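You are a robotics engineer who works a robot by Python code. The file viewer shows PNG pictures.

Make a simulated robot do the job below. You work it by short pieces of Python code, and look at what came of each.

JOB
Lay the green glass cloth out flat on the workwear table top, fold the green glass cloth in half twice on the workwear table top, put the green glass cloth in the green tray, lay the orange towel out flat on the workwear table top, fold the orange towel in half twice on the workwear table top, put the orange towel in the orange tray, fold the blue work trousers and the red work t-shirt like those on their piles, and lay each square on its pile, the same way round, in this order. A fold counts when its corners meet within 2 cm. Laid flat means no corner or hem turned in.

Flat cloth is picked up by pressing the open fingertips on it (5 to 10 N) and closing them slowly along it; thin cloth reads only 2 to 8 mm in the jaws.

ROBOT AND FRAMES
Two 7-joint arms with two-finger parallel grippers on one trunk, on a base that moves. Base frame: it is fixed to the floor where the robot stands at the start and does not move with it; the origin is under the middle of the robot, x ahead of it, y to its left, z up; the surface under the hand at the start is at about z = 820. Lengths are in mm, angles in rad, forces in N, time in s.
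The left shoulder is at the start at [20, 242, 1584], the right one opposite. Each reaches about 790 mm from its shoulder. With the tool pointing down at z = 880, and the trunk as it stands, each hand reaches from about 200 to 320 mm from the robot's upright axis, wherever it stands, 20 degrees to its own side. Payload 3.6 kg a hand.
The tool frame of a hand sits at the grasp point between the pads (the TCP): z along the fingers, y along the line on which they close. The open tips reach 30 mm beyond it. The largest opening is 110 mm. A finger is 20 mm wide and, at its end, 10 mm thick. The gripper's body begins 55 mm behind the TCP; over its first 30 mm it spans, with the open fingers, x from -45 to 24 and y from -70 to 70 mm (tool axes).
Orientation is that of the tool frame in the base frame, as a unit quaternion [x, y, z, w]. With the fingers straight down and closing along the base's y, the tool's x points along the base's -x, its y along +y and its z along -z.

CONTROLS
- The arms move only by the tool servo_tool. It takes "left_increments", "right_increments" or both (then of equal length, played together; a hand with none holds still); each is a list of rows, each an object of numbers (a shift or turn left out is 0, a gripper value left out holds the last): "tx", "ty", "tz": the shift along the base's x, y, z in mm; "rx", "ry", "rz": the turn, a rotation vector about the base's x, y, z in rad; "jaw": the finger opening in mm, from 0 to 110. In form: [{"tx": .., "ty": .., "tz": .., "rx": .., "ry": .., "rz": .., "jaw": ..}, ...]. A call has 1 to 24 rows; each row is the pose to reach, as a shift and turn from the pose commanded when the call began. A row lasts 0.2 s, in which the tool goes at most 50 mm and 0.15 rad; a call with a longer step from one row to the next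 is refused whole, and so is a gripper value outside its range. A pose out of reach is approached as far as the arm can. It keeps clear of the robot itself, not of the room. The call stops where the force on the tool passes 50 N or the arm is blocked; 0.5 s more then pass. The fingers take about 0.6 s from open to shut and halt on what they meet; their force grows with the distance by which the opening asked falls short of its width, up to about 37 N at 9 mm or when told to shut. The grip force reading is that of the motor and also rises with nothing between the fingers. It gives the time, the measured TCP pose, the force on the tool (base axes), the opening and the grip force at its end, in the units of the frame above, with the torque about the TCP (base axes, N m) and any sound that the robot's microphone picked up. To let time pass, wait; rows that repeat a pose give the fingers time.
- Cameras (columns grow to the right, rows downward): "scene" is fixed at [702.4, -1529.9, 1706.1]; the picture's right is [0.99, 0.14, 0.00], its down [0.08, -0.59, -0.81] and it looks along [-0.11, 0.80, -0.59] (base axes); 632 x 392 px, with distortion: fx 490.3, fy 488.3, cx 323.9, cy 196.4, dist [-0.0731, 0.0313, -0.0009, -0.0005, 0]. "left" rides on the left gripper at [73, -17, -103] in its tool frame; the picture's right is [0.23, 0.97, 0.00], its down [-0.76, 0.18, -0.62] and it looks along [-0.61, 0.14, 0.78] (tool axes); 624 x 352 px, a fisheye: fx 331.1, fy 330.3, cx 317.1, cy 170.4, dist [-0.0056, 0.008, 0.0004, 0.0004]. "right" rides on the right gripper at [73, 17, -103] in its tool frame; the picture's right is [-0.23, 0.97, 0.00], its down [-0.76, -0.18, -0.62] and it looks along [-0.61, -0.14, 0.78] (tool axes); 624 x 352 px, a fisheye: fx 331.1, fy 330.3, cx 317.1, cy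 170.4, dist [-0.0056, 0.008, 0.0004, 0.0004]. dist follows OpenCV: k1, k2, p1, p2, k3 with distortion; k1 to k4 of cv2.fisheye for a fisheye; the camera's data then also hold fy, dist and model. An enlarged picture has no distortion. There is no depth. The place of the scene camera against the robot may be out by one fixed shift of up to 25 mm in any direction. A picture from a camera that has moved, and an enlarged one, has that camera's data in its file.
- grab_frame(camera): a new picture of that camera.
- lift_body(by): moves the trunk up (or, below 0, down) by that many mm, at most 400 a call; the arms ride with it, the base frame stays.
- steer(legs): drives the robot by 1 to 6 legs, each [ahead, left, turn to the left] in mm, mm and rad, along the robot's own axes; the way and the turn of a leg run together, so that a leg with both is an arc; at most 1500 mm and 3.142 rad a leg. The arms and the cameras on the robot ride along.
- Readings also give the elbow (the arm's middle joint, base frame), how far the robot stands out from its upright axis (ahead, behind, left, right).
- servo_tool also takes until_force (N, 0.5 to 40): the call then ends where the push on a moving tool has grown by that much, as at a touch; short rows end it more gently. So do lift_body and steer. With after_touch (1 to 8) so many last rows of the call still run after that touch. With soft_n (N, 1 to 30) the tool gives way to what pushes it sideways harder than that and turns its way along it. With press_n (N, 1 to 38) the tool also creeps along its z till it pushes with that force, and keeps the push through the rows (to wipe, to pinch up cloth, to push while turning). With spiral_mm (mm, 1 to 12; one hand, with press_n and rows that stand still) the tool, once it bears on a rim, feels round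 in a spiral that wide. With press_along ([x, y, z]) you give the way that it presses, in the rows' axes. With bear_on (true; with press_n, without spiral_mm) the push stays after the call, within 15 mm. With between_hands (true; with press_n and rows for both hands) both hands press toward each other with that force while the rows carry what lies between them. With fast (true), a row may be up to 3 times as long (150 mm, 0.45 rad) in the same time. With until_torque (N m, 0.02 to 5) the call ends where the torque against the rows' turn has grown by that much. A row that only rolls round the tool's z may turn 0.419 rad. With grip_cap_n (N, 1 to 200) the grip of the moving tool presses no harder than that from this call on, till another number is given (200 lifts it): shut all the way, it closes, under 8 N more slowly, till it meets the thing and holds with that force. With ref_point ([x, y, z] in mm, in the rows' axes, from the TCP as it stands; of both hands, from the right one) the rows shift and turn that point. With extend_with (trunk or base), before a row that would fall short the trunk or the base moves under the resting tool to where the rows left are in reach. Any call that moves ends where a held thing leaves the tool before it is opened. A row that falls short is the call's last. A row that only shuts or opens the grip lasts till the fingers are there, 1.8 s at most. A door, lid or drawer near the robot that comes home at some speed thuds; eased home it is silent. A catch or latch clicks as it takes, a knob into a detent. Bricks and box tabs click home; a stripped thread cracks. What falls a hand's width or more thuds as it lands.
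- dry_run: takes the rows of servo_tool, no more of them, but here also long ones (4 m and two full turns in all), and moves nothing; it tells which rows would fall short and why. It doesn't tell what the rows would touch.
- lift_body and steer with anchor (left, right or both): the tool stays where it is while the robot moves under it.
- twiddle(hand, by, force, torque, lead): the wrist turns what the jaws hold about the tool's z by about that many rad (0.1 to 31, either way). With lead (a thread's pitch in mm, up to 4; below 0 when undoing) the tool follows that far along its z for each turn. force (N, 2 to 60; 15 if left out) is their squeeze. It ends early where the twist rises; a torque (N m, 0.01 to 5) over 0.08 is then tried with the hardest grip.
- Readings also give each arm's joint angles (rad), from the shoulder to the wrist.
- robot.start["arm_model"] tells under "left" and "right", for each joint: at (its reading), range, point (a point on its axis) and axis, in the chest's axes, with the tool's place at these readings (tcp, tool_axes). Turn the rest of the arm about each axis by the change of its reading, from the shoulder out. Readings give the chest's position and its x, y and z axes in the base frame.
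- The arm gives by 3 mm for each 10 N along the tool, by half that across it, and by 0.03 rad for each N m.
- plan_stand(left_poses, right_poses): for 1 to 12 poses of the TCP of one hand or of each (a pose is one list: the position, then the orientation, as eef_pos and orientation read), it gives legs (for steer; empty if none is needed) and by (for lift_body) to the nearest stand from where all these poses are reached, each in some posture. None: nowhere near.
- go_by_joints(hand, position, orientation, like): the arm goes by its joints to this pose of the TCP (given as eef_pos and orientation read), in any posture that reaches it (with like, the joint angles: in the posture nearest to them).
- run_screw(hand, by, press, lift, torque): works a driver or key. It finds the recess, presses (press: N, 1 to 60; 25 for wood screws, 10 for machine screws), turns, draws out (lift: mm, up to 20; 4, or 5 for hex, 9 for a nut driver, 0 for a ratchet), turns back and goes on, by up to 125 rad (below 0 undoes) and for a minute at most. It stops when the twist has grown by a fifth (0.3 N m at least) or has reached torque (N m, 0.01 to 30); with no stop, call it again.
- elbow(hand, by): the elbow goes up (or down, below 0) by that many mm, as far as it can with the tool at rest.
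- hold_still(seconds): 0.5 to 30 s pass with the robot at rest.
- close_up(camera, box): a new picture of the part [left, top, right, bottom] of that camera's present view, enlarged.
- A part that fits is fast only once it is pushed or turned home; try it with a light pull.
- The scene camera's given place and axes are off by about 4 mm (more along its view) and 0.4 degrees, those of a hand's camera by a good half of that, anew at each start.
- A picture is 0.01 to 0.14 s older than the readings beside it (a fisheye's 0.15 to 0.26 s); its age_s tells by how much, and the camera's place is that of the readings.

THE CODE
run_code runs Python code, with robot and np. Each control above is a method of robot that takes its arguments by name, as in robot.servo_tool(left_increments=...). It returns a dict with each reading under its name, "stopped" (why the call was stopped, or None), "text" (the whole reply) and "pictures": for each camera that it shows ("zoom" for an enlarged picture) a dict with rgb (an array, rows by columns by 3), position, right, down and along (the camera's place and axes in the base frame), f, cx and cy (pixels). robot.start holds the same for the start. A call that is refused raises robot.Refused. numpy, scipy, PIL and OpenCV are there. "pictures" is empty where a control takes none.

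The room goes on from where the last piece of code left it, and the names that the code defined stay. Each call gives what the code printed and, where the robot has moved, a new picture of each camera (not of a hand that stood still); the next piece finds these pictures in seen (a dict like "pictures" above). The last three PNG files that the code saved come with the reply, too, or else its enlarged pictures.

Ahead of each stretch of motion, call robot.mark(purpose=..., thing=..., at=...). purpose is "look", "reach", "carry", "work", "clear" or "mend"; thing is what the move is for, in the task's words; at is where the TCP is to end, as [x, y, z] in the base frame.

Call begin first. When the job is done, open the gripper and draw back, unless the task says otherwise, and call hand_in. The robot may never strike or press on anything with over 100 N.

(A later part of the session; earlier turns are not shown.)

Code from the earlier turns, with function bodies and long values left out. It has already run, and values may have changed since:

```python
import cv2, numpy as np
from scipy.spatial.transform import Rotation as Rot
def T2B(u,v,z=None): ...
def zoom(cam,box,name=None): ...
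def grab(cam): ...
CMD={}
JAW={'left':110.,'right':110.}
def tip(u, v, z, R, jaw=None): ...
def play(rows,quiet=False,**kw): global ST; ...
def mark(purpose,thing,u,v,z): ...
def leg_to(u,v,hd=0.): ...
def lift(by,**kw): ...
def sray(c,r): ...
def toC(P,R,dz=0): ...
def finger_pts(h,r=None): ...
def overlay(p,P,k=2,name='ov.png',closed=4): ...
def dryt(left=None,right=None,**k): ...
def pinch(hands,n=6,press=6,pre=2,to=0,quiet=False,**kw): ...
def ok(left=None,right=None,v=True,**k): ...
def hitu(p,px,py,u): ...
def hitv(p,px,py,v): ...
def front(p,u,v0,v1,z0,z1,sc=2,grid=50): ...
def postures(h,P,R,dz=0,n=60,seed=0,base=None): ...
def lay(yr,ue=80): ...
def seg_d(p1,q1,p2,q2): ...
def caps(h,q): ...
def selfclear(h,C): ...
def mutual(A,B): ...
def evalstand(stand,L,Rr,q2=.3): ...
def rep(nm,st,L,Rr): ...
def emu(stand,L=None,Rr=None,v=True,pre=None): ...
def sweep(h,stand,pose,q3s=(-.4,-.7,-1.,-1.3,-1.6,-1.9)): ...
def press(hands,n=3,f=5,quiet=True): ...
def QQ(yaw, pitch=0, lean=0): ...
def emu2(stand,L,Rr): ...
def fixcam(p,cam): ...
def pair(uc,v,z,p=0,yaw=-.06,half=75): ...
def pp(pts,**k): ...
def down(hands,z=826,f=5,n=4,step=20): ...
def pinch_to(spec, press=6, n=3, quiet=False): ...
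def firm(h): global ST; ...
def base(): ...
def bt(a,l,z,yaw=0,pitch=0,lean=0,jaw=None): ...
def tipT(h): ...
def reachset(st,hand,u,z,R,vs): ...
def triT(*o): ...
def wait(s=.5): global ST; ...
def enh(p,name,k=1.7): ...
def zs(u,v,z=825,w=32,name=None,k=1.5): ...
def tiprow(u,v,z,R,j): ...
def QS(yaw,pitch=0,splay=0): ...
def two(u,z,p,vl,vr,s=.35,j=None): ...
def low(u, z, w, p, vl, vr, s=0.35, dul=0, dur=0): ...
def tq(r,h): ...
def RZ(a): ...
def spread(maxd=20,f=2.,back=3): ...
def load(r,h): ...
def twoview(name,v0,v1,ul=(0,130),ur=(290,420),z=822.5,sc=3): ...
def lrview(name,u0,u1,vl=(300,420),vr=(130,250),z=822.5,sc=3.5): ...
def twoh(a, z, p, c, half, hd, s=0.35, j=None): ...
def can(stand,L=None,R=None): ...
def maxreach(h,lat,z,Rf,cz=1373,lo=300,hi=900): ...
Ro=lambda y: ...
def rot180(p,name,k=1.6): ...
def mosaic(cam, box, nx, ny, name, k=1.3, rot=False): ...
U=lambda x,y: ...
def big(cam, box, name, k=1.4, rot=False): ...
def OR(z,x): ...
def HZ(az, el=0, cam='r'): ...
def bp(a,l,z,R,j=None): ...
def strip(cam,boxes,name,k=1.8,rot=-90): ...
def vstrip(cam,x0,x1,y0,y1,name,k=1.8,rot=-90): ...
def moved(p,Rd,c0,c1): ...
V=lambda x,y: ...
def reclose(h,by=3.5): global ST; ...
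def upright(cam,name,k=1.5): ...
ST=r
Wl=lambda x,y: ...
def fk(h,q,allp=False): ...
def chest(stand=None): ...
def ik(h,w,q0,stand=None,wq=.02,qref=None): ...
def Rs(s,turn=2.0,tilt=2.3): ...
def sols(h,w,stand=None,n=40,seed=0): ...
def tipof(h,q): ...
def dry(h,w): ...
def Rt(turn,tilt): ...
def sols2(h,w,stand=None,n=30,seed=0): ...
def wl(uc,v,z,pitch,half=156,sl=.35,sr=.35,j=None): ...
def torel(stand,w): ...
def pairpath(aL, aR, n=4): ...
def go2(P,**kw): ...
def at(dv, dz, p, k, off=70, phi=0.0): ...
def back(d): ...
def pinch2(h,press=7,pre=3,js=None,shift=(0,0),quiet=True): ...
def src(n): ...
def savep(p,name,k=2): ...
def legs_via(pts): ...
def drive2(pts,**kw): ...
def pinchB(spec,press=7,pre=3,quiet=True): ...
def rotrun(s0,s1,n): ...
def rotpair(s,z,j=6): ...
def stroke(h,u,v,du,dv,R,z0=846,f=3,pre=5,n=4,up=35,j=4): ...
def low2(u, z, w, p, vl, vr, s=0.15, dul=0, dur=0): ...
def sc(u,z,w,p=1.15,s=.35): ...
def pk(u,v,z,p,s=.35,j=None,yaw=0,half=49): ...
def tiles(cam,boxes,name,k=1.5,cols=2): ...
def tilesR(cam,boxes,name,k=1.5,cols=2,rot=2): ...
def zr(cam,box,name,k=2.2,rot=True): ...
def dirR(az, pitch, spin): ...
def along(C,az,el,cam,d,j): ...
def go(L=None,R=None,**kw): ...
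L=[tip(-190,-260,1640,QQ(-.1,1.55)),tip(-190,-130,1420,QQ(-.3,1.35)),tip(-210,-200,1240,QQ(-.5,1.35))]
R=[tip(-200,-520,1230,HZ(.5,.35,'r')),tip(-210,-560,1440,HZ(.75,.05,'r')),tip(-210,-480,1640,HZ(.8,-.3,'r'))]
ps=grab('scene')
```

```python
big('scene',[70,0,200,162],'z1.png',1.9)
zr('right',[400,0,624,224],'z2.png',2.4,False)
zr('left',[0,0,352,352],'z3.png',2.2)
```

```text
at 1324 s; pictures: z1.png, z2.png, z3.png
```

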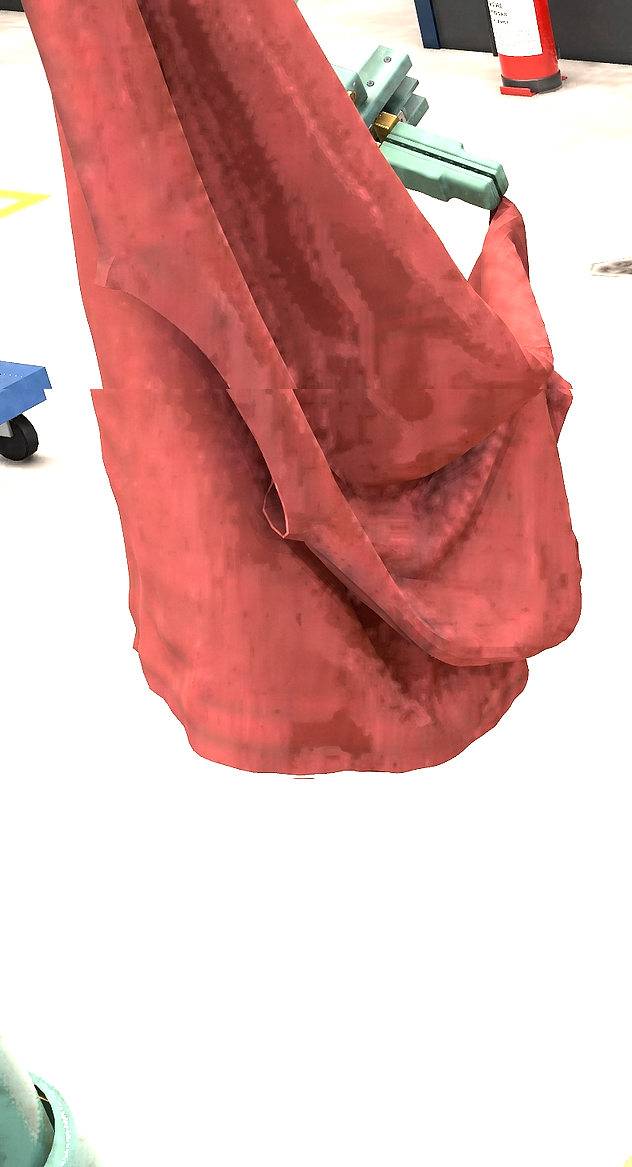

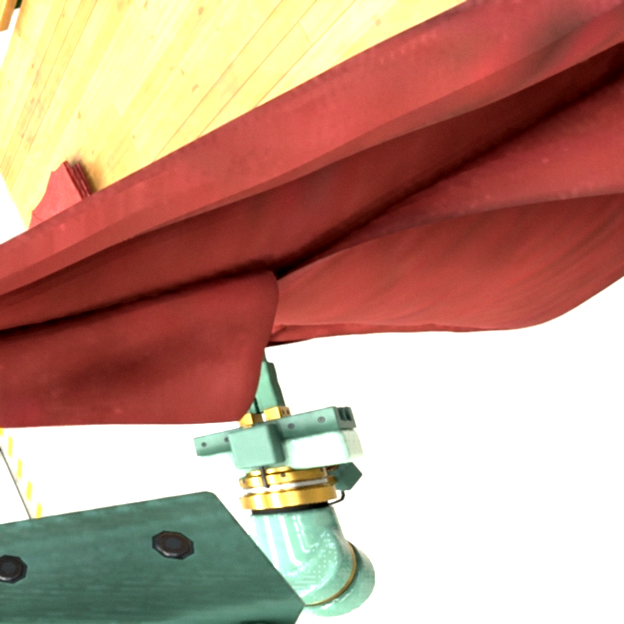

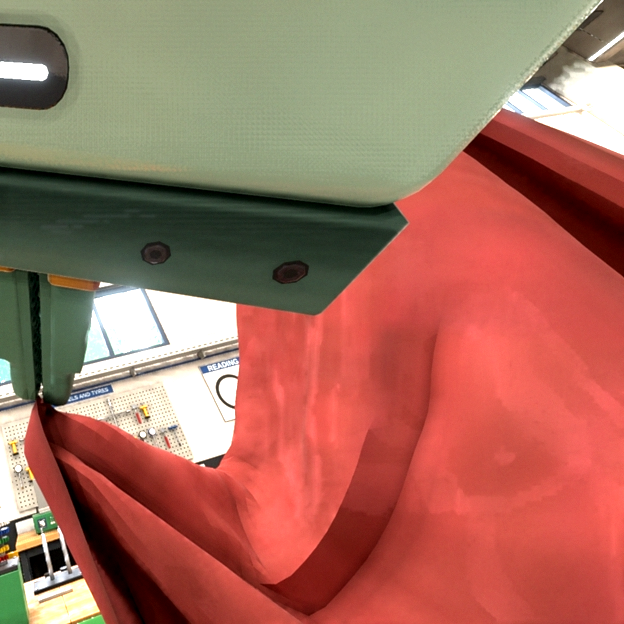

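```python
mark('reach','red work t-shirt',-240,-480,930)
r=robot.servo_tool(left_increments=[{'jaw':40}]); ST=r; JAW['left']=40.
L=[tip(-290,-200,1180,HZ(-.55,-.2,'d'),70),tip(-370,-330,940,HZ(-.7,-.1,'d'),80)]
R=[tip(-220,-480,1720,HZ(.8,-.15,'r')),tip(-240,-480,1850,HZ(.8,.15,'r'))]
r=go(L,R,hold=4,step=40)
wait(1.5)
ps=grab('scene'); savep(ps,'z1.png',2); pl,ang=upright('left','z2.png',1.6)
```

```text
L T [-391.9 -311.5  942. ] ypr [-0.65  1.47 -0.04] F [-1.4  0.3 -0.3] w 79.8 gf 0.0 elb [-620.  -13. 1174.]
R T [-259.3 -501.5 1845.9] ypr [ 2.36 -0.   -1.72] F [-0.5 -0.3 -1.1] w 2.7 gf 33.2 elb [-459. -684. 1541.]
base [-754.8 -467.8] -0.003 chest z 1376.1 t 1328.6 stopped None
  > left joints allow a turn about the tool's z of: [5.76, -0.175] | right joints allow a turn about the tool's z of: [4.363, -1.92] | stops so far: 1
at 1332 s; pictures: scene, right, left, z1.png, z2.png
```

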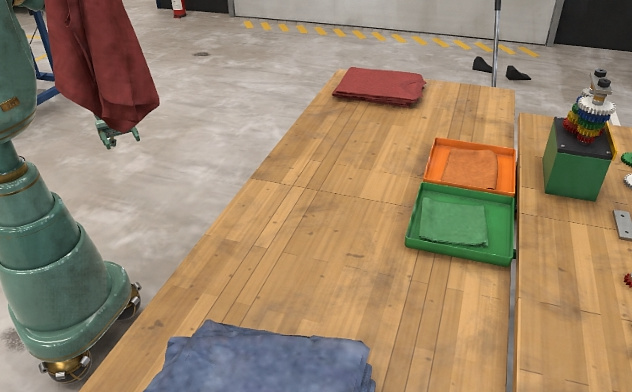

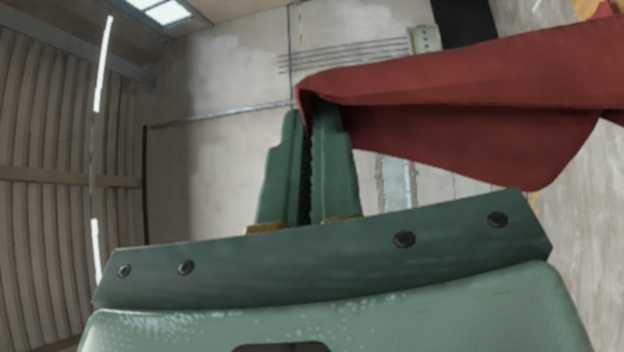

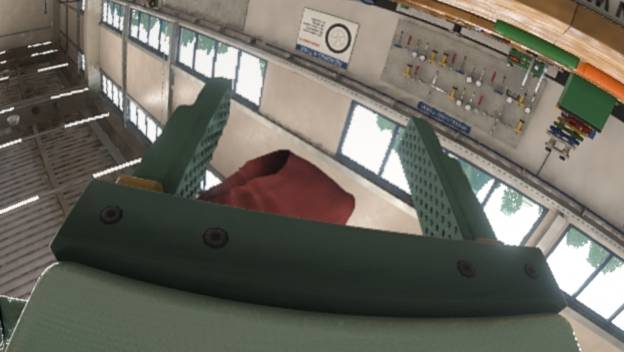

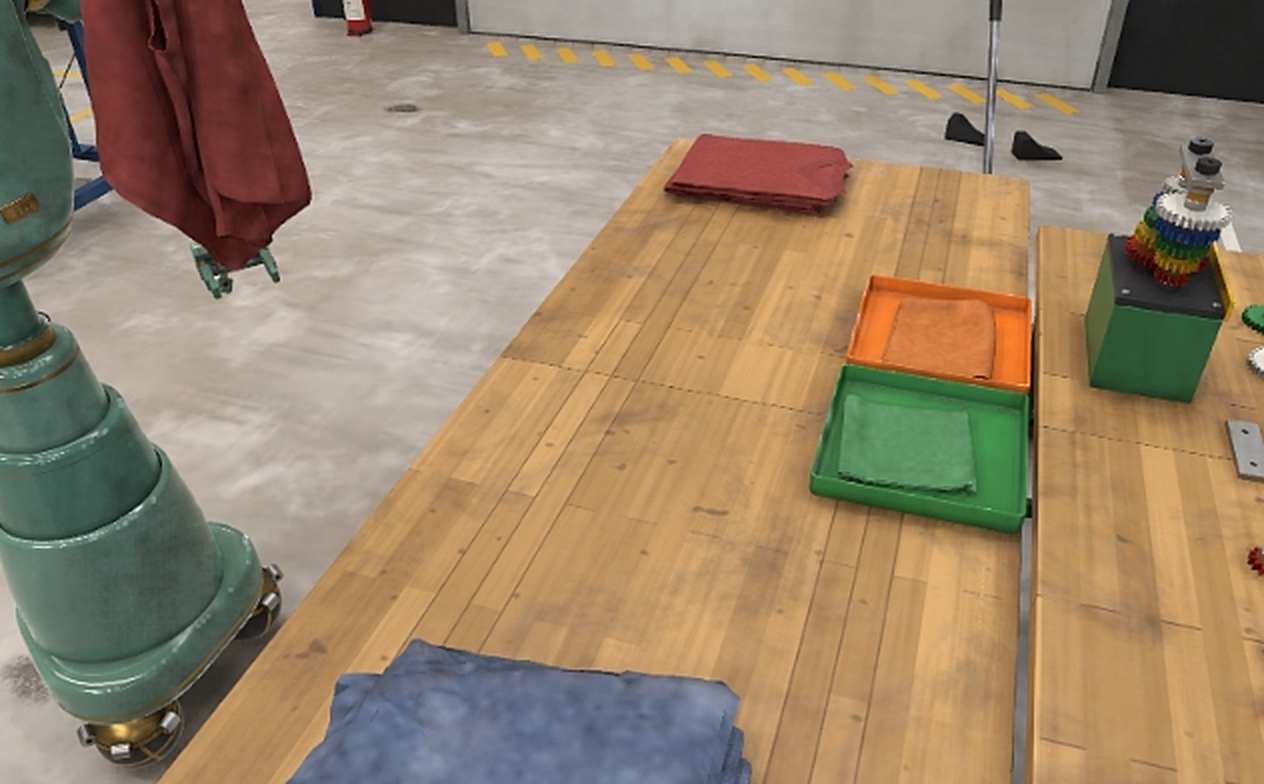

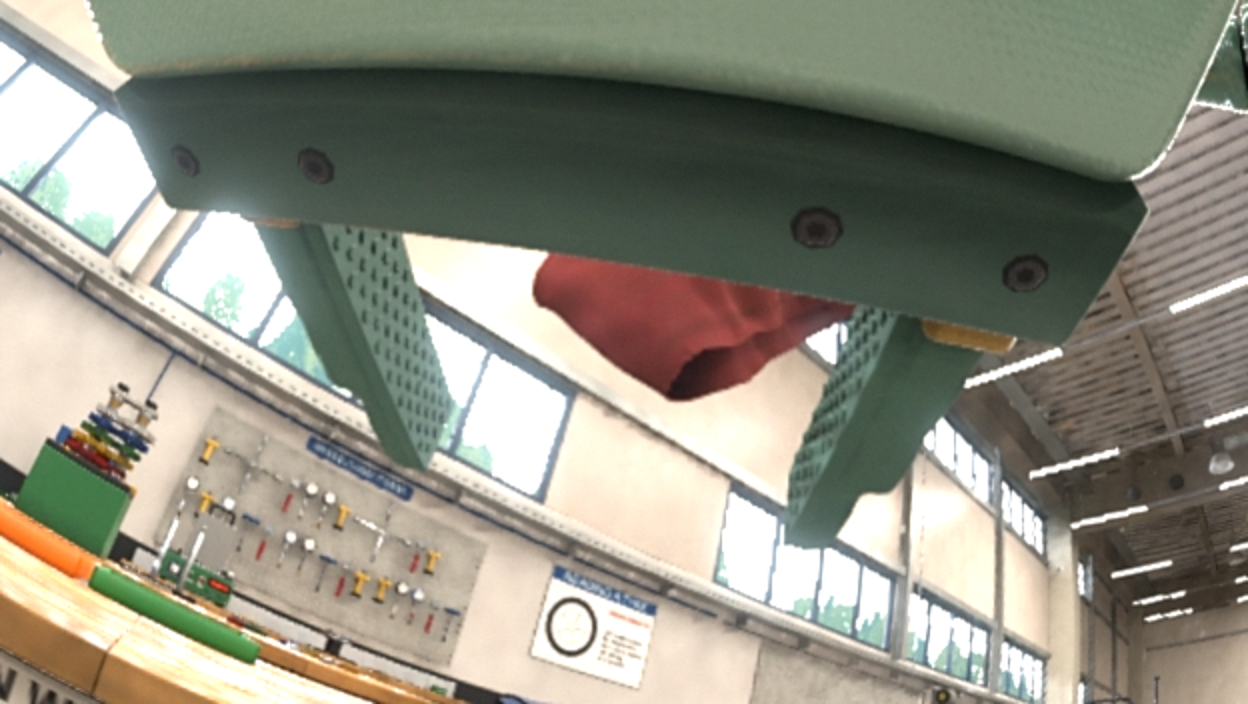

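```python
big('scene',[35,0,165,160],'z1.png',1.9)
e1=zr('left',[200,110,360,270],'z2.png',2.8)
c1=zoom('scene',[80,95,160,145]); enh(c1,'z3.png',2.4)
print(tipT('right'))
```

```text
[-238.41 -480.48 1850.35]
at 1336 s; pictures: z1.png, z2.png, z3.png
```

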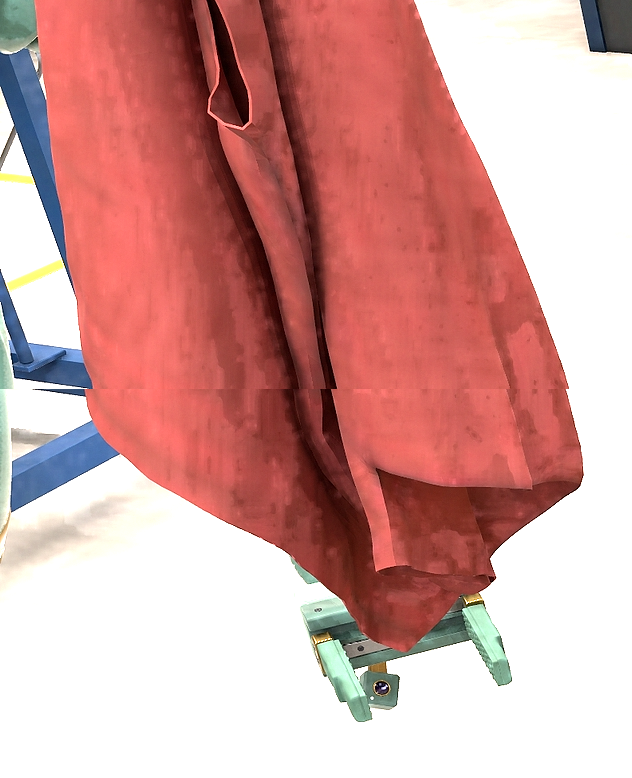

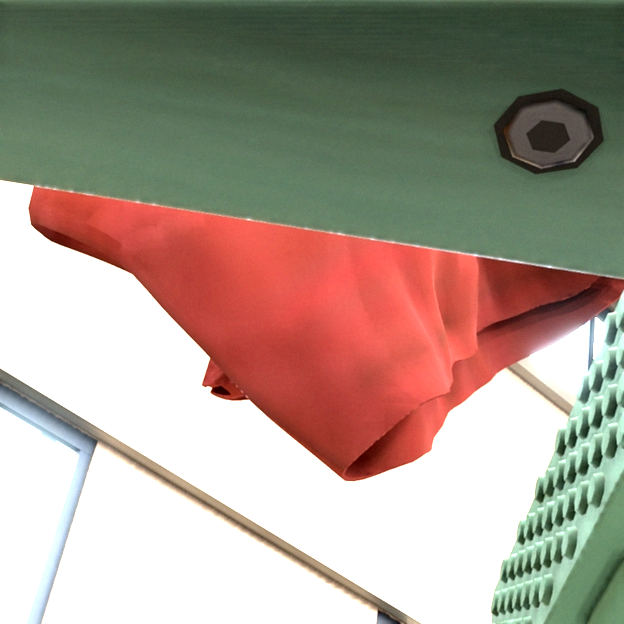

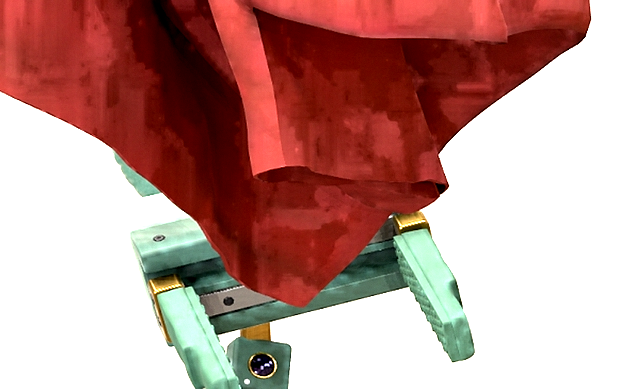

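```python
print(triT((c1,303,305),(e1,624-349,624-478)))
print('seam',triT((c1,440,160),(e1,624-135,624-272)),triT((c1,588,35),(e1,624-32,624-222)))
print('hem',triT((c1,232,275),(e1,624-430,624-450)),triT((c1,115,148),(e1,624-500,624-372)))
print('sleeve',triT((c1,447,187),(e1,624-205,624-385)))
```

```text
(array([-297.3, -420.5, 1027.4]), array([1.8, 1.8]))
seam (array([-268.6, -364.3, 1064.8]), array([0.7, 0.7])) (array([-188.9, -363.5, 1125.2]), array([1.4, 1.4]))
hem (array([-259.9, -484.9, 1081. ]), array([2.6, 2.6])) (array([-218.8, -557.7, 1170.4]), array([2.1, 2.1]))
sleeve (array([-208.8, -430.9, 1094. ]), array([1.8, 1.8]))
at 1336 s; pictures: none, as the robot has not moved
```

```python
def under(C,az,el,cam,j,back=0,up=27,fw=8,hold_up=4):
    # upper fingertip at the final pinch point; lower finger passes under the hanging corner
    f=np.array([np.cos(az),np.sin(az),0]); z=f*np.cos(el)+np.array([0,0,np.sin(el)]); n=np.array([0,0,np.cos(el)])-f*np.sin(el)
    P=np.array(C,float)+[0,0,up]+f*fw-n*max(j/2-hold_up,0)-z*back
    return tip(*P,HZ(az,el,cam),j)
C=np.array([-297,-420.5,1027])
for d in (0,50):
  for az,el in((-.7,.6),(-.6,.6),(-.7,.5),(-.5,.5),(-.7,.4)):
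    Cc=C+[d,0,0]
    print(d,az,el,ok([under(Cc,az,el,'l',60,60),under(Cc,az,el,'l',60),under(Cc,az,el,'l',0)],v=False))
```

```text
0 -0.7 0.6 True
0 -0.6 0.6 True
0 -0.7 0.5 True
0 -0.5 0.5 True
0 -0.7 0.4 True
50 -0.7 0.6 True
50 -0.6 0.6 True
50 -0.7 0.5 True
50 -0.5 0.5 True
50 -0.7 0.4 True
at 1336 s; pictures: scene
```

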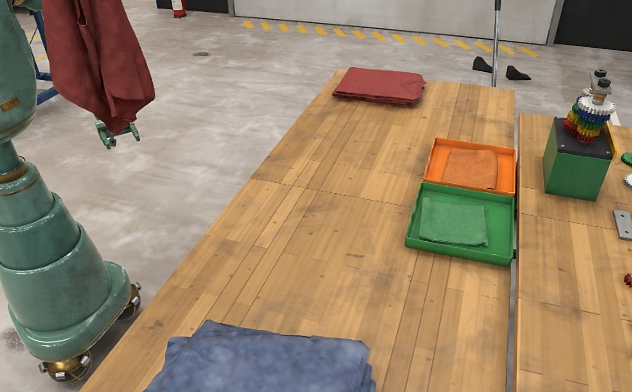

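```python
mark('reach','red work t-shirt',*C)
r=go([under(C,-.7,.6,'l',60,55)],hold=4,rstep=.13)
wait(1.5)
c1=zoom('scene',[80,105,160,155]); enh(c1,'z1.png',2.4); e1=zr('left',[210,10,430,230],'z2.png',2.6,False)
```

```text
L T [-333.8 -390.1  984.9] ypr [-2.27  0.    2.17] F [-1.1 -0.6 -0.4] w 59.7 gf 0.1 elb [-587. -161. 1102.]
R T [-259.1 -502.  1845.9] ypr [ 2.36 -0.   -1.72] F [-0.3 -0.1 -0.8] w 2.7 gf 33.7 elb [-459. -684. 1541.]
base [-754.8 -467.8] -0.003 chest z 1376.4 t 1340.0 stopped None
  > left joints allow a turn about the tool's z of: [5.061, -1.047] | stops so far: 1
at 1342 s; pictures: scene, left, z1.png, z2.png
```

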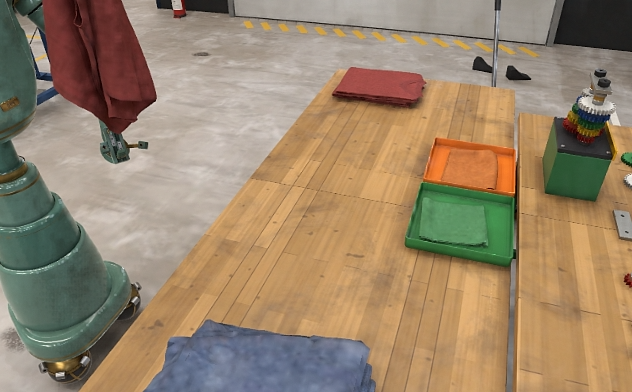

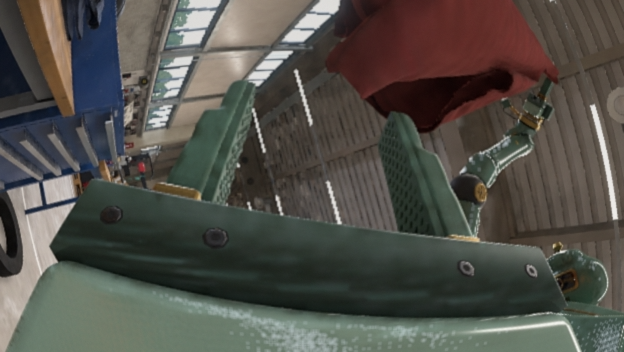

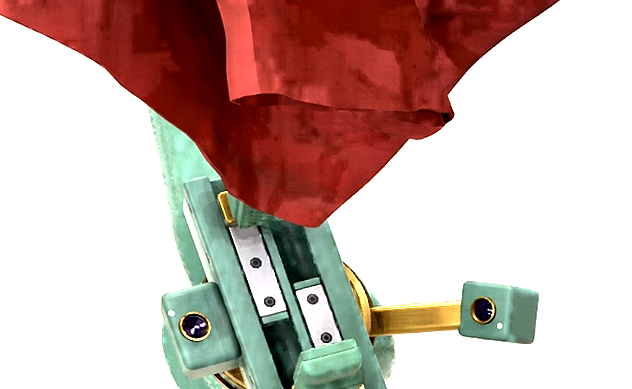

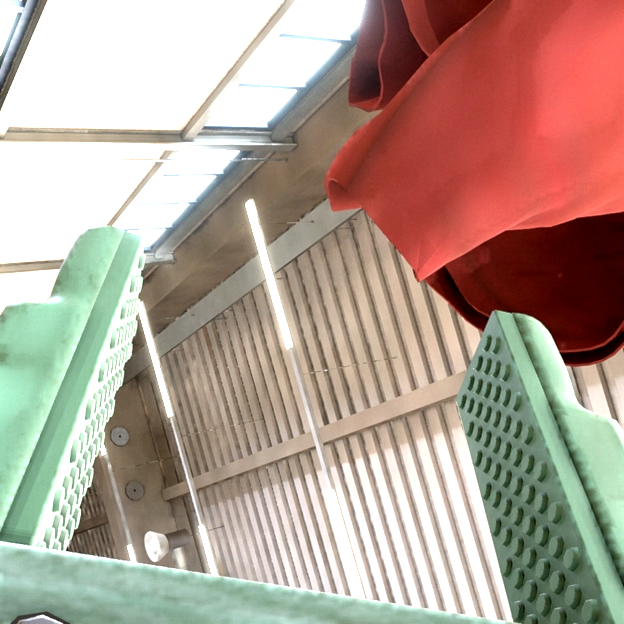

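```python
C,res=triT((c1,318,227),(e1,328,188)); print(C,res)
def intool(h,P): return Rot.from_quat(ST[h+'_orientation']).inv().apply(T2B(*P)-np.array(ST[h+'_eef_pos'])).round(1)
print(intool('left',C))
r=go([under(C,-.7,.6,'l',60,0,up=27,fw=6)],hold=3,step=25)
c1=zoom('scene',[80,105,160,155]); enh(c1,'z1.png',2.4); e1=zr('left',[210,10,430,230],'z2.png',2.6,False)
```

```text
[-272.1 -440.6 1044. ] [0.4 0.4]
[ 0.6  3.8 98.5]
L T [-275.3 -436.7 1030.4] ypr [-2.27  0.    2.17] F [0.  0.3 0.3] w 59.7 gf 0.1 elb [-550. -185. 1119.]
R T [-259.3 -502.2 1844.6] ypr [ 2.36 -0.   -1.72] F [ 0.4 -0.1 -1.8] w 2.7 gf 33.8 elb [-459. -684. 1541.]
base [-754.8 -467.8] -0.003 chest z 1376.4 t 1343.3 stopped None
  > left joints allow a turn about the tool's z of: [4.887, -1.047] | stops so far: 1
at 1344 s; pictures: scene, left, z1.png, z2.png
```

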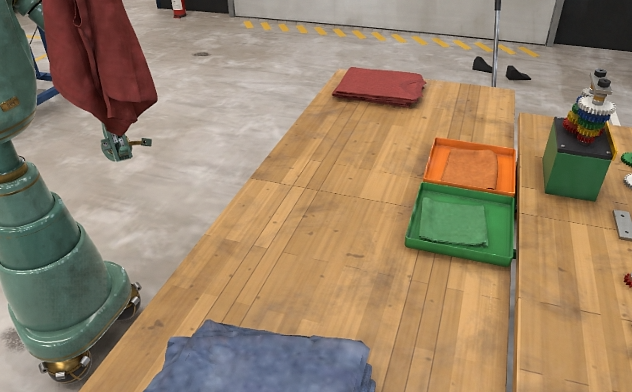

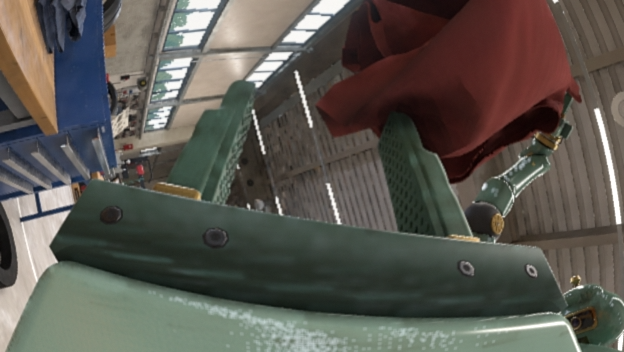

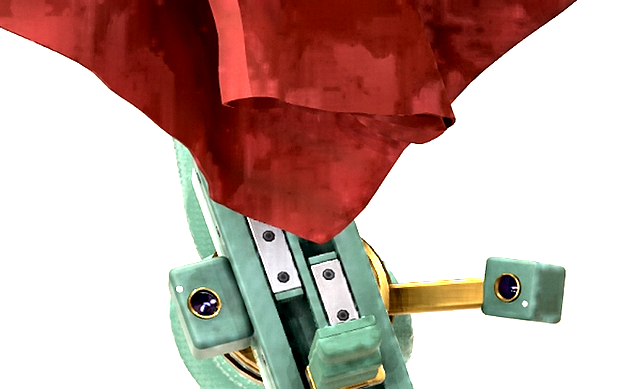

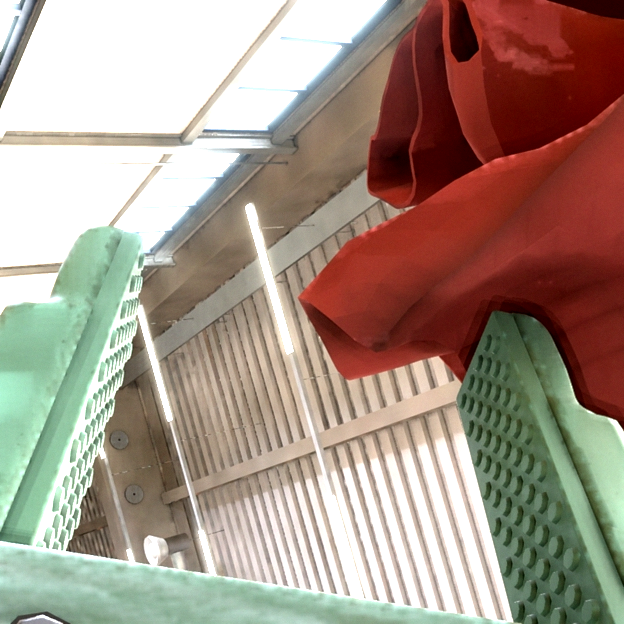

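```python
c1=zoom('scene',[80,105,160,155]); enh(c1,'z1.png',2.4); e1=zr('left',[210,10,430,230],'z2.png',2.6,False)
C,res=triT((c1,322,243),(e1,302,298)); print(C,res,intool('left',C))
C2,res=triT((c1,245,218),(e1,348,378)); print(C2,res,intool('left',C2))
```

```text
[-247.6 -466.  1055.6] [1. 1.] [-4.5 -1.8 47.4]
[-262.4 -481.4 1072.3] [2. 2.] [-25.8  12.7  55.7]
at 1344 s; pictures: z1.png, z2.png
```

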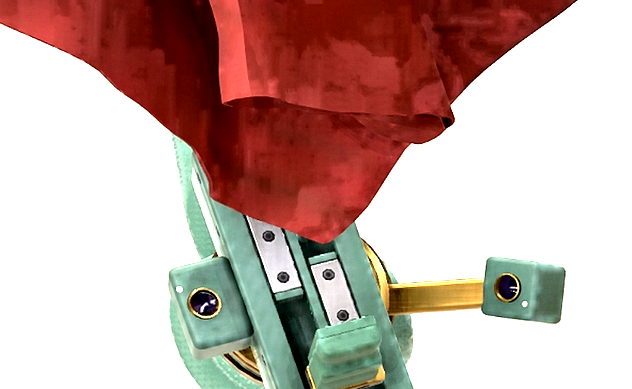

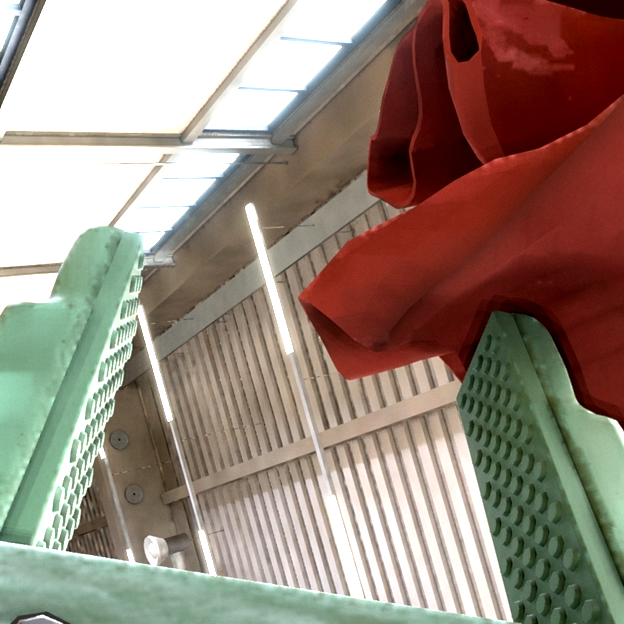

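```python
C0=np.array([-272,-441,1044.]); G0=tipT('right')
for azr,gu,gv in((.1,-210,-500),(0,-210,-540),(-.2,-210,-560),(.3,-190,-460)):
    Rw=[tip(gu,gv,1850,HZ(azr,.2,'r'))]; a=azr-.8; A=np.array([[np.cos(a),-np.sin(a)],[np.sin(a),np.cos(a)]])
    Cn=np.r_[np.array([gu,gv])+A@(C0-G0)[:2],1044]; pl_=.85+a
    print(azr,ok(None,Rw,v=False),Cn.round(),[ok([tip(-330,-400,1000,HZ(-.5,.55,-1.)),along(Cn+[0,0,6],pl_-d,.5,'d',-70,60),along(Cn+[0,0,6],pl_-d,.5,'d',25,60)],v=False) for d in (0,.25,.45)])
```

```text
0.1 True [-210. -448. 1044.] [True, True, True]
0 True [-205. -488. 1044.] [False, True, False]
-0.2 True [-194. -510. 1044.] [False, False, False]
0.3 True [-200. -409. 1044.] [False, True, True]
at 1344 s; pictures: scene
```

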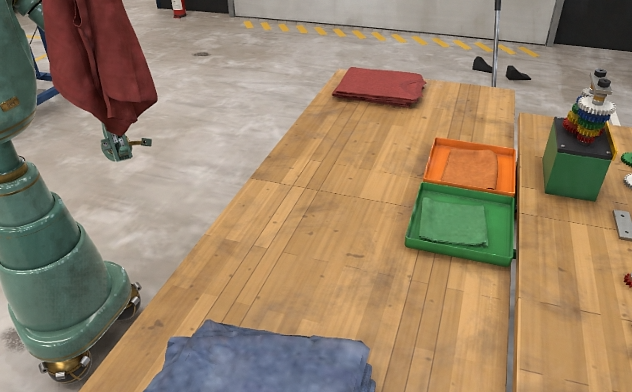

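```python
Cn=np.array([-210,-448,1044.])
mark('mend','red work t-shirt',*Cn)
L=[tip(-315,-405,1000,HZ(-.55,.55,-1.2),62),along(Cn+[0,0,0],-.1,.5,'d',-90,64)]
R=[tip(-230,-486,1850,HZ(.6,.17,'r')),tip(-210,-500,1850,HZ(.1,.2,'r'))]
r=go(L,R,hold=4,rstep=.11)
wait(3)
c1=zoom('scene',[70,85,190,160]); enh(c1,'z1.png',2.4); e1=zr('left',[210,10,430,230],'z2.png',2.6)
```

```text
L T [-313.9 -438.   985.4] ypr [ 3.04  1.07 -3.14] F [-0.2 -0.6  0.2] w 63.5 gf 0.1 elb [-610. -249. 1082.]
R T [-239.6 -504.3 1844.9] ypr [ 1.67  0.   -1.77] F [-0.1  0.4 -1.5] w 2.7 gf 34.1 elb [-471. -652. 1552.]
base [-754.8 -467.8] -0.003 chest z 1376.4 t 1348.1 stopped None
  > left joints allow a turn about the tool's z of: [5.934, 0.0] | right joints allow a turn about the tool's z of: [3.84, -2.618] | stops so far: 1
at 1351 s; pictures: scene, right, left, z1.png, z2.png
```

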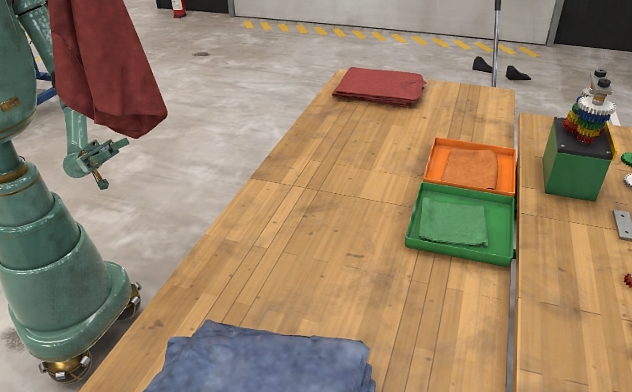

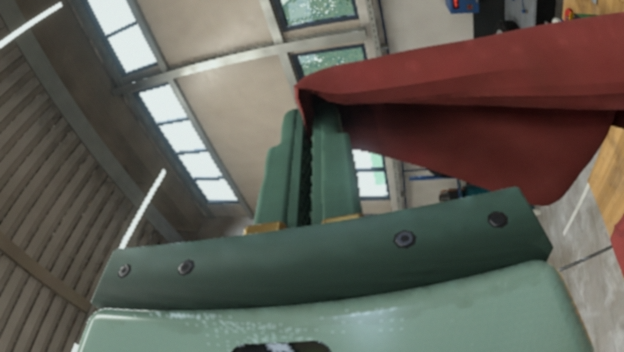

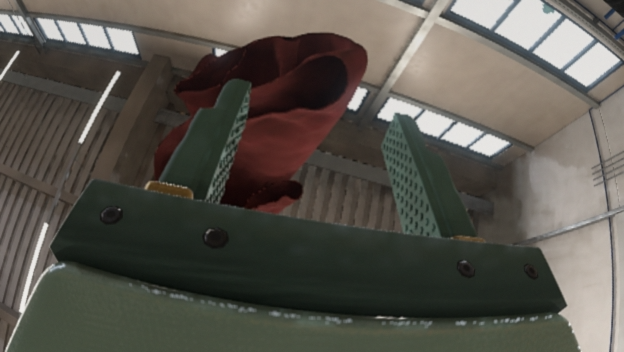

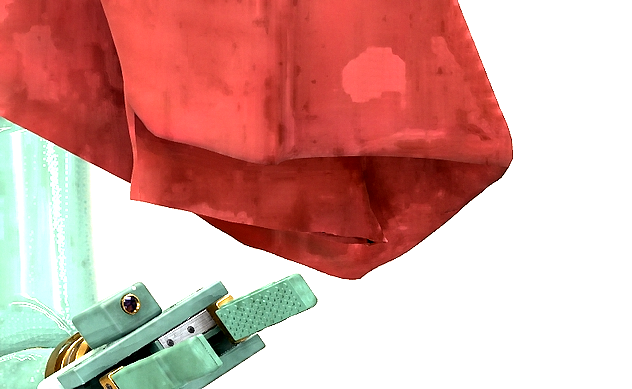

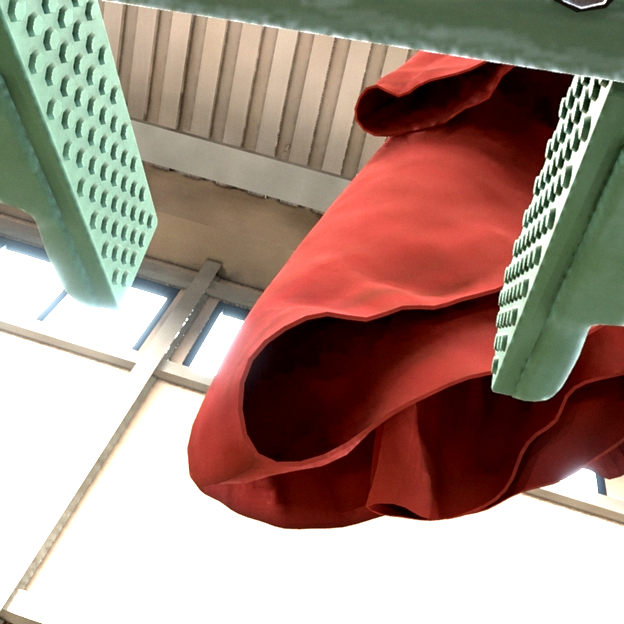

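```python
c1=zoom('scene',[100,105,180,155]); enh(c1,'z1.png',2.4); e1=zr('left',[270,15,390,135],'z2.png',2.8)
```

```text
at 1351 s; pictures: z1.png, z2.png
```

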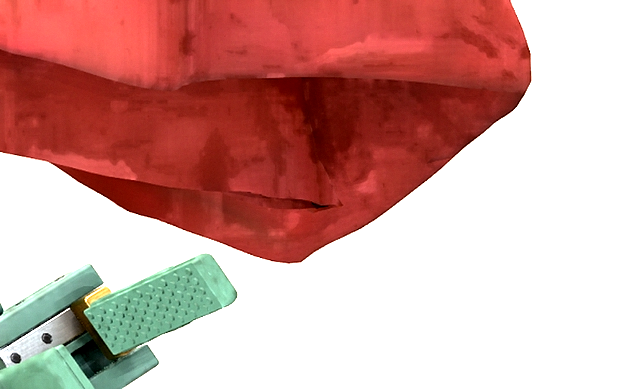

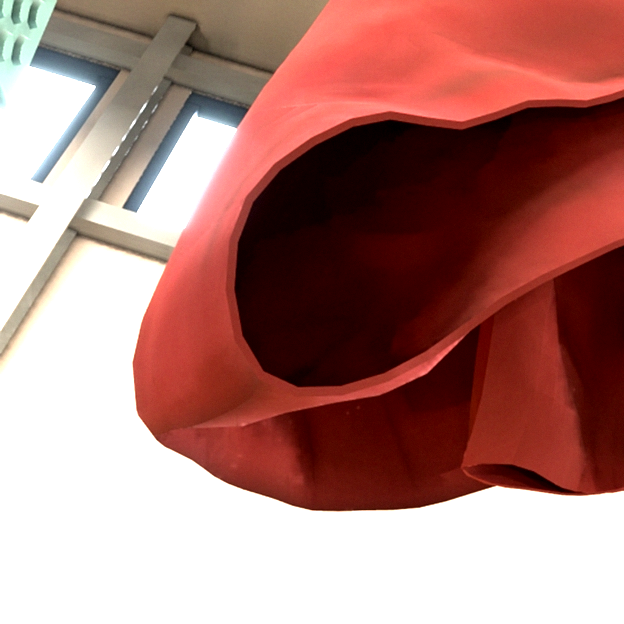

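```python
for q in((262,372),(290,386),(335,390)): print(q,triT((c1,298,262),(e1,624-q[0],624-q[1])))
print('seam far',triT((c1,528,90),(e1,624-160,624-437)))
for q in((236,290),(250,195),(385,116),(430,365),(500,300)):
    for s in((130,211),(215,240)): print(q,s,triT((c1,*s),(e1,624-q[0],624-q[1])))
```

```text
(262, 372) (array([-221.1, -433.4, 1032.6]), array([1.5, 1.5]))
(290, 386) (array([-217.7, -437.2, 1035.2]), array([1.4, 1.4]))
(335, 390) (array([-213.6, -442.8, 1039.7]), array([0.3, 0.3]))
seam far (array([-126.3, -408.2, 1103.8]), array([0.4, 0.4]))
(236, 290) (130, 211) (array([-264.7, -436. , 1032.1]), array([25.6, 25.6]))
(236, 290) (215, 240) (array([-248.5, -431.2, 1029.5]), array([11.3, 11.3]))
(250, 195) (130, 211) (array([-269.8, -434.1, 1034.8]), array([20.7, 20.7]))
(250, 195) (215, 240) (array([-255. , -428.9, 1031. ]), array([6.1, 6.1]))
(385, 116) (130, 211) (array([-267.1, -444.6, 1047.3]), array([12., 12.]))
(385, 116) (215, 240) (array([-254.5, -439. , 1041.4]), array([2.7, 2.7]))
(430, 365) (130, 211) (array([-242.5, -460.4, 1050.7]), array([23.1, 23.1]))
(430, 365) (215, 240) (array([-226.5, -456.5, 1048.3]), array([9., 9.]))
(500, 300) (130, 211) (array([-240.7, -467. , 1059.7]), array([16.9, 16.9]))
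(500, 300) (215, 240) (array([-226.7, -462.4, 1055.6]), array([2.7, 2.7]))
at 1351 s; pictures: none, as the robot has not moved
```

```python
Cn=np.array([-218,-441,1045.])
for az in (.1,0,-.1):
    L=[along(Cn,az,.5,'d',-35,70),along(Cn,az,.5,'d',22,70)]
    if ok(L): break
print(az); mark('reach','red work t-shirt',*Cn)
r=go(L,hold=3,step=25)
c1=zoom('scene',[100,105,180,155]); enh(c1,'z1.png',2.4); e1=zr('left',[210,10,430,230],'z2.png',2.6)
```

```text
0.1
L T [-223.1 -439.9 1041.7] ypr [-3.04  1.07 -3.14] F [ 0.5  0.2 -0.7] w 69.6 gf 0.0 elb [-561. -296. 1116.]
R T [-239.9 -504.3 1845. ] ypr [ 1.67  0.   -1.77] F [ 0.3 -0.  -1.7] w 2.7 gf 33.8 elb [-471. -652. 1552.]
base [-754.8 -467.8] -0.003 chest z 1376.4 t 1353.4 stopped None
  > left joints allow a turn about the tool's z of: [5.934, -0.175] | stops so far: 1
at 1353 s; pictures: scene, left, z1.png, z2.png
```

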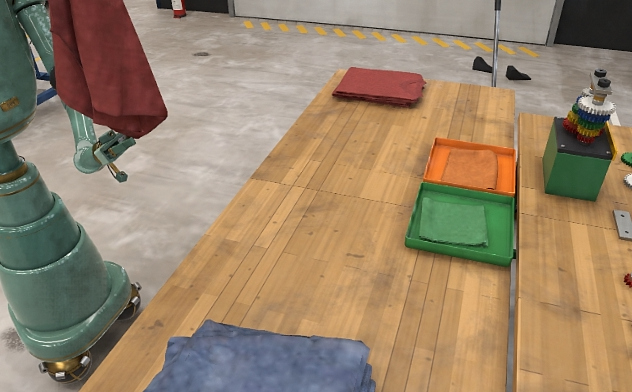

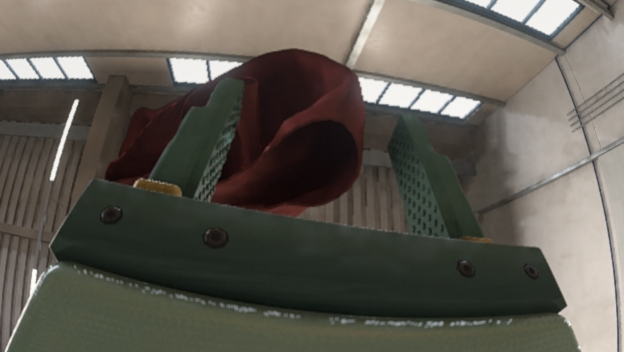

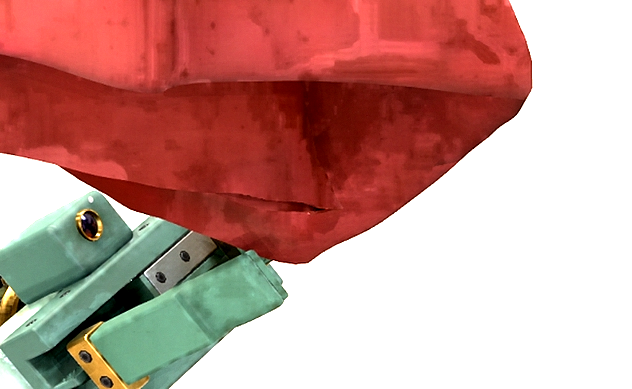

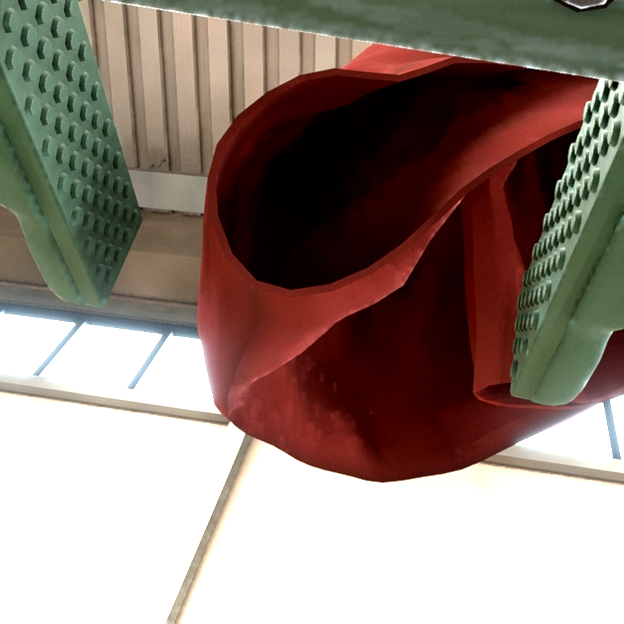

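```python
C,res=triT((c1,303,263),(e1,624-290,624-288)); t=intool('left',C); print(C,res,t)
p,Rr=CMD['left']
sh=Rr.apply([np.clip(t[0]-8,-10,10),np.clip(t[1],-10,10),np.clip(t[2]-8,-5,12)]); print(Rr.inv().apply(sh))
rows=[(p+sh*min(1,(70-j)/30),Rr,float(j)) for j in (56,42,28,14,0,0,0)]
r=play({'left':rows})
c1=zoom('scene',[100,105,180,155]); enh(c1,'z1.png',2.4); e1=zr('left',[210,10,430,230],'z2.png',2.6)
```

```text
[-212.8 -439.2 1036.7] [2.1 2.1] [ 9.3 -0.3  6.6]
[ 1.3 -0.3 -1.4]
L T [-223.6 -441.3 1038.6] ypr [-3.05  1.07 -3.14] F [0.4 0.1 0.9] w 2.3 gf 37.1 elb [-559. -294. 1117.]
R T [-239.8 -504.4 1845. ] ypr [ 1.67  0.   -1.77] F [-0.4  0.9 -1.3] w 2.7 gf 33.1 elb [-471. -652. 1552.]
base [-754.8 -467.8] -0.003 chest z 1376.4 t 1356.6 stopped None
  > left joints allow a turn about the tool's z of: [5.934, -0.175] | stops so far: 1
at 1357 s; pictures: scene, left, z1.png, z2.png
```

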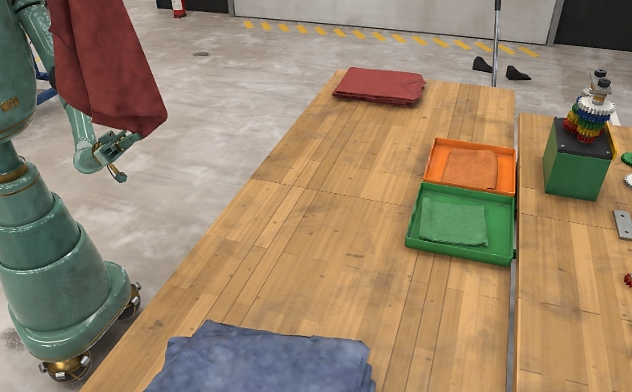

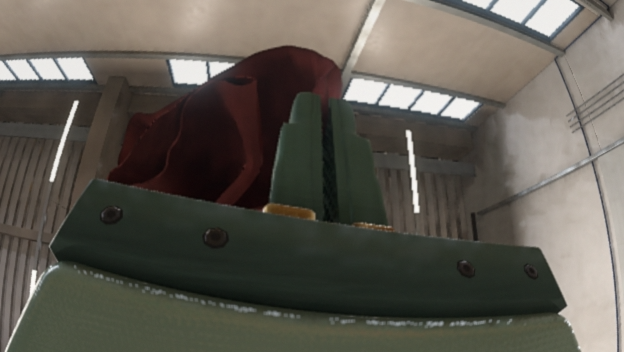

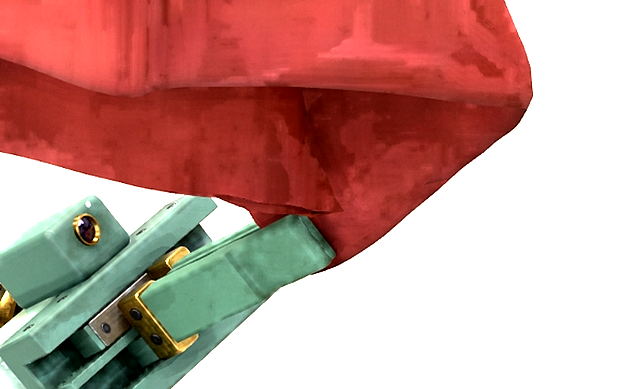

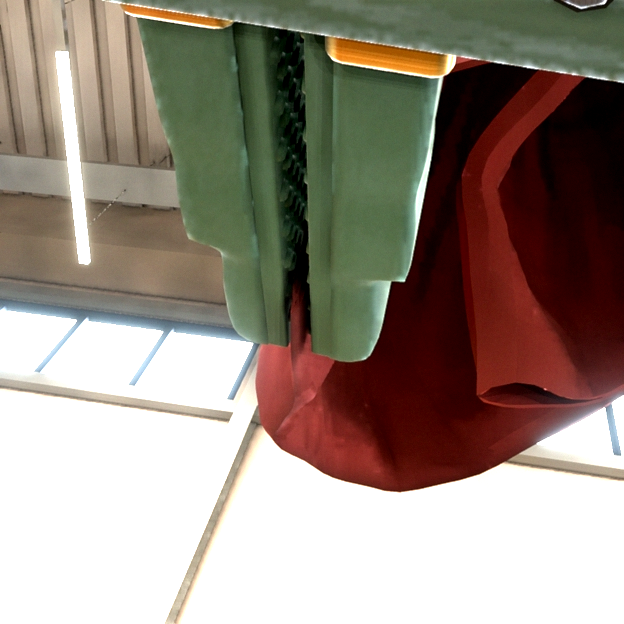

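```python
print(ST['left_joint angles'])
for az,el in((-.8,-.3),(-.5,-.3),(-.3,-.3)):
    L0=[tip(-200,-330,1200,HZ(-.3,.35,-.8)),tip(-200,-250,1420,HZ(az+.05,.05,'l')),tip(-210,-400,1640,HZ(az,el,'l'))]
    L=L0+[bp(520,250,1600,HZ(-.3,-.3,'l')),bp(450,0,1500,HZ(-.6,-.3,'l')),bp(400,-20,1150,HZ(-.6,-.7,'l')),bp(352,-24,850,HZ(-.6,-.9,'l'))]
    print(az,el,ok(L))
```

```text
[0.548, -0.133, -1.103, 0.63, -1.396, -1.614, 2.845]
24 rows: left hand would fall short: row 19, 20, 21, 22, 23, 24 (row 19: joint 5, 7 at its end (1 is at the shoulder); short by 13.0 mm and 0.0 rad; another posture of the arm reaches the last pose; with extend_with the robot looks for a place from which the rows are in reach)
-0.8 -0.3 False
-0.5 -0.3 True
-0.3 -0.3 True
at 1357 s; pictures: scene
```

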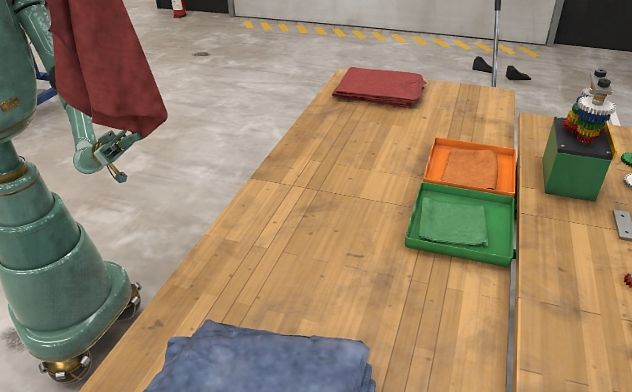

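```python
L=[tip(-200,-330,1200,HZ(-.25,.35,-.8)),tip(-200,-250,1420,HZ(-.35,.05,'l')),tip(-210,-400,1640,HZ(-.4,-.3,'l'))]
R=[tip(-200,-640,1680,HZ(.3,.05,'r')),tip(-190,-700,1420,HZ(.4,-.2,'r')),tip(-190,-620,1130,HZ(.4,-.3,'r'))]
mark('work','red work t-shirt',-210,-400,1640)
r=go(L,R,hold=2,step=40,rstep=.12)
print(ST['left_joint angles'],ST['right_joint angles'])
big('scene',[70,0,220,186],'z1.png',1.8)
```

```text
L T [-237.3 -388.5 1649.6] ypr [-1.97 -0.    1.27] F [ 0.6 -0.2 -0.5] w 2.4 gf 36.5 elb [-517.  -89. 1567.]
R T [-215.3 -633.5 1141. ] ypr [ 1.97  0.   -1.27] F [ 0.  -0.8 -0.3] w 2.7 gf 33.2 elb [-644. -727. 1071.]
base [-754.8 -467.8] -0.003 chest z 1376.6 t 1362.1 stopped None
  > left joints allow a turn about the tool's z of: [2.618, -3.665] | right joints allow a turn about the tool's z of: [0.524, -4.014] | stops so far: 1
[2.339, 0.546, -1.475, 1.557, 1.705, -1.269, -0.386] [0.201, 0.066, -0.077, 1.951, 0.726, -1.035, -1.611]
at 1363 s; pictures: scene, right, left, z1.png
```

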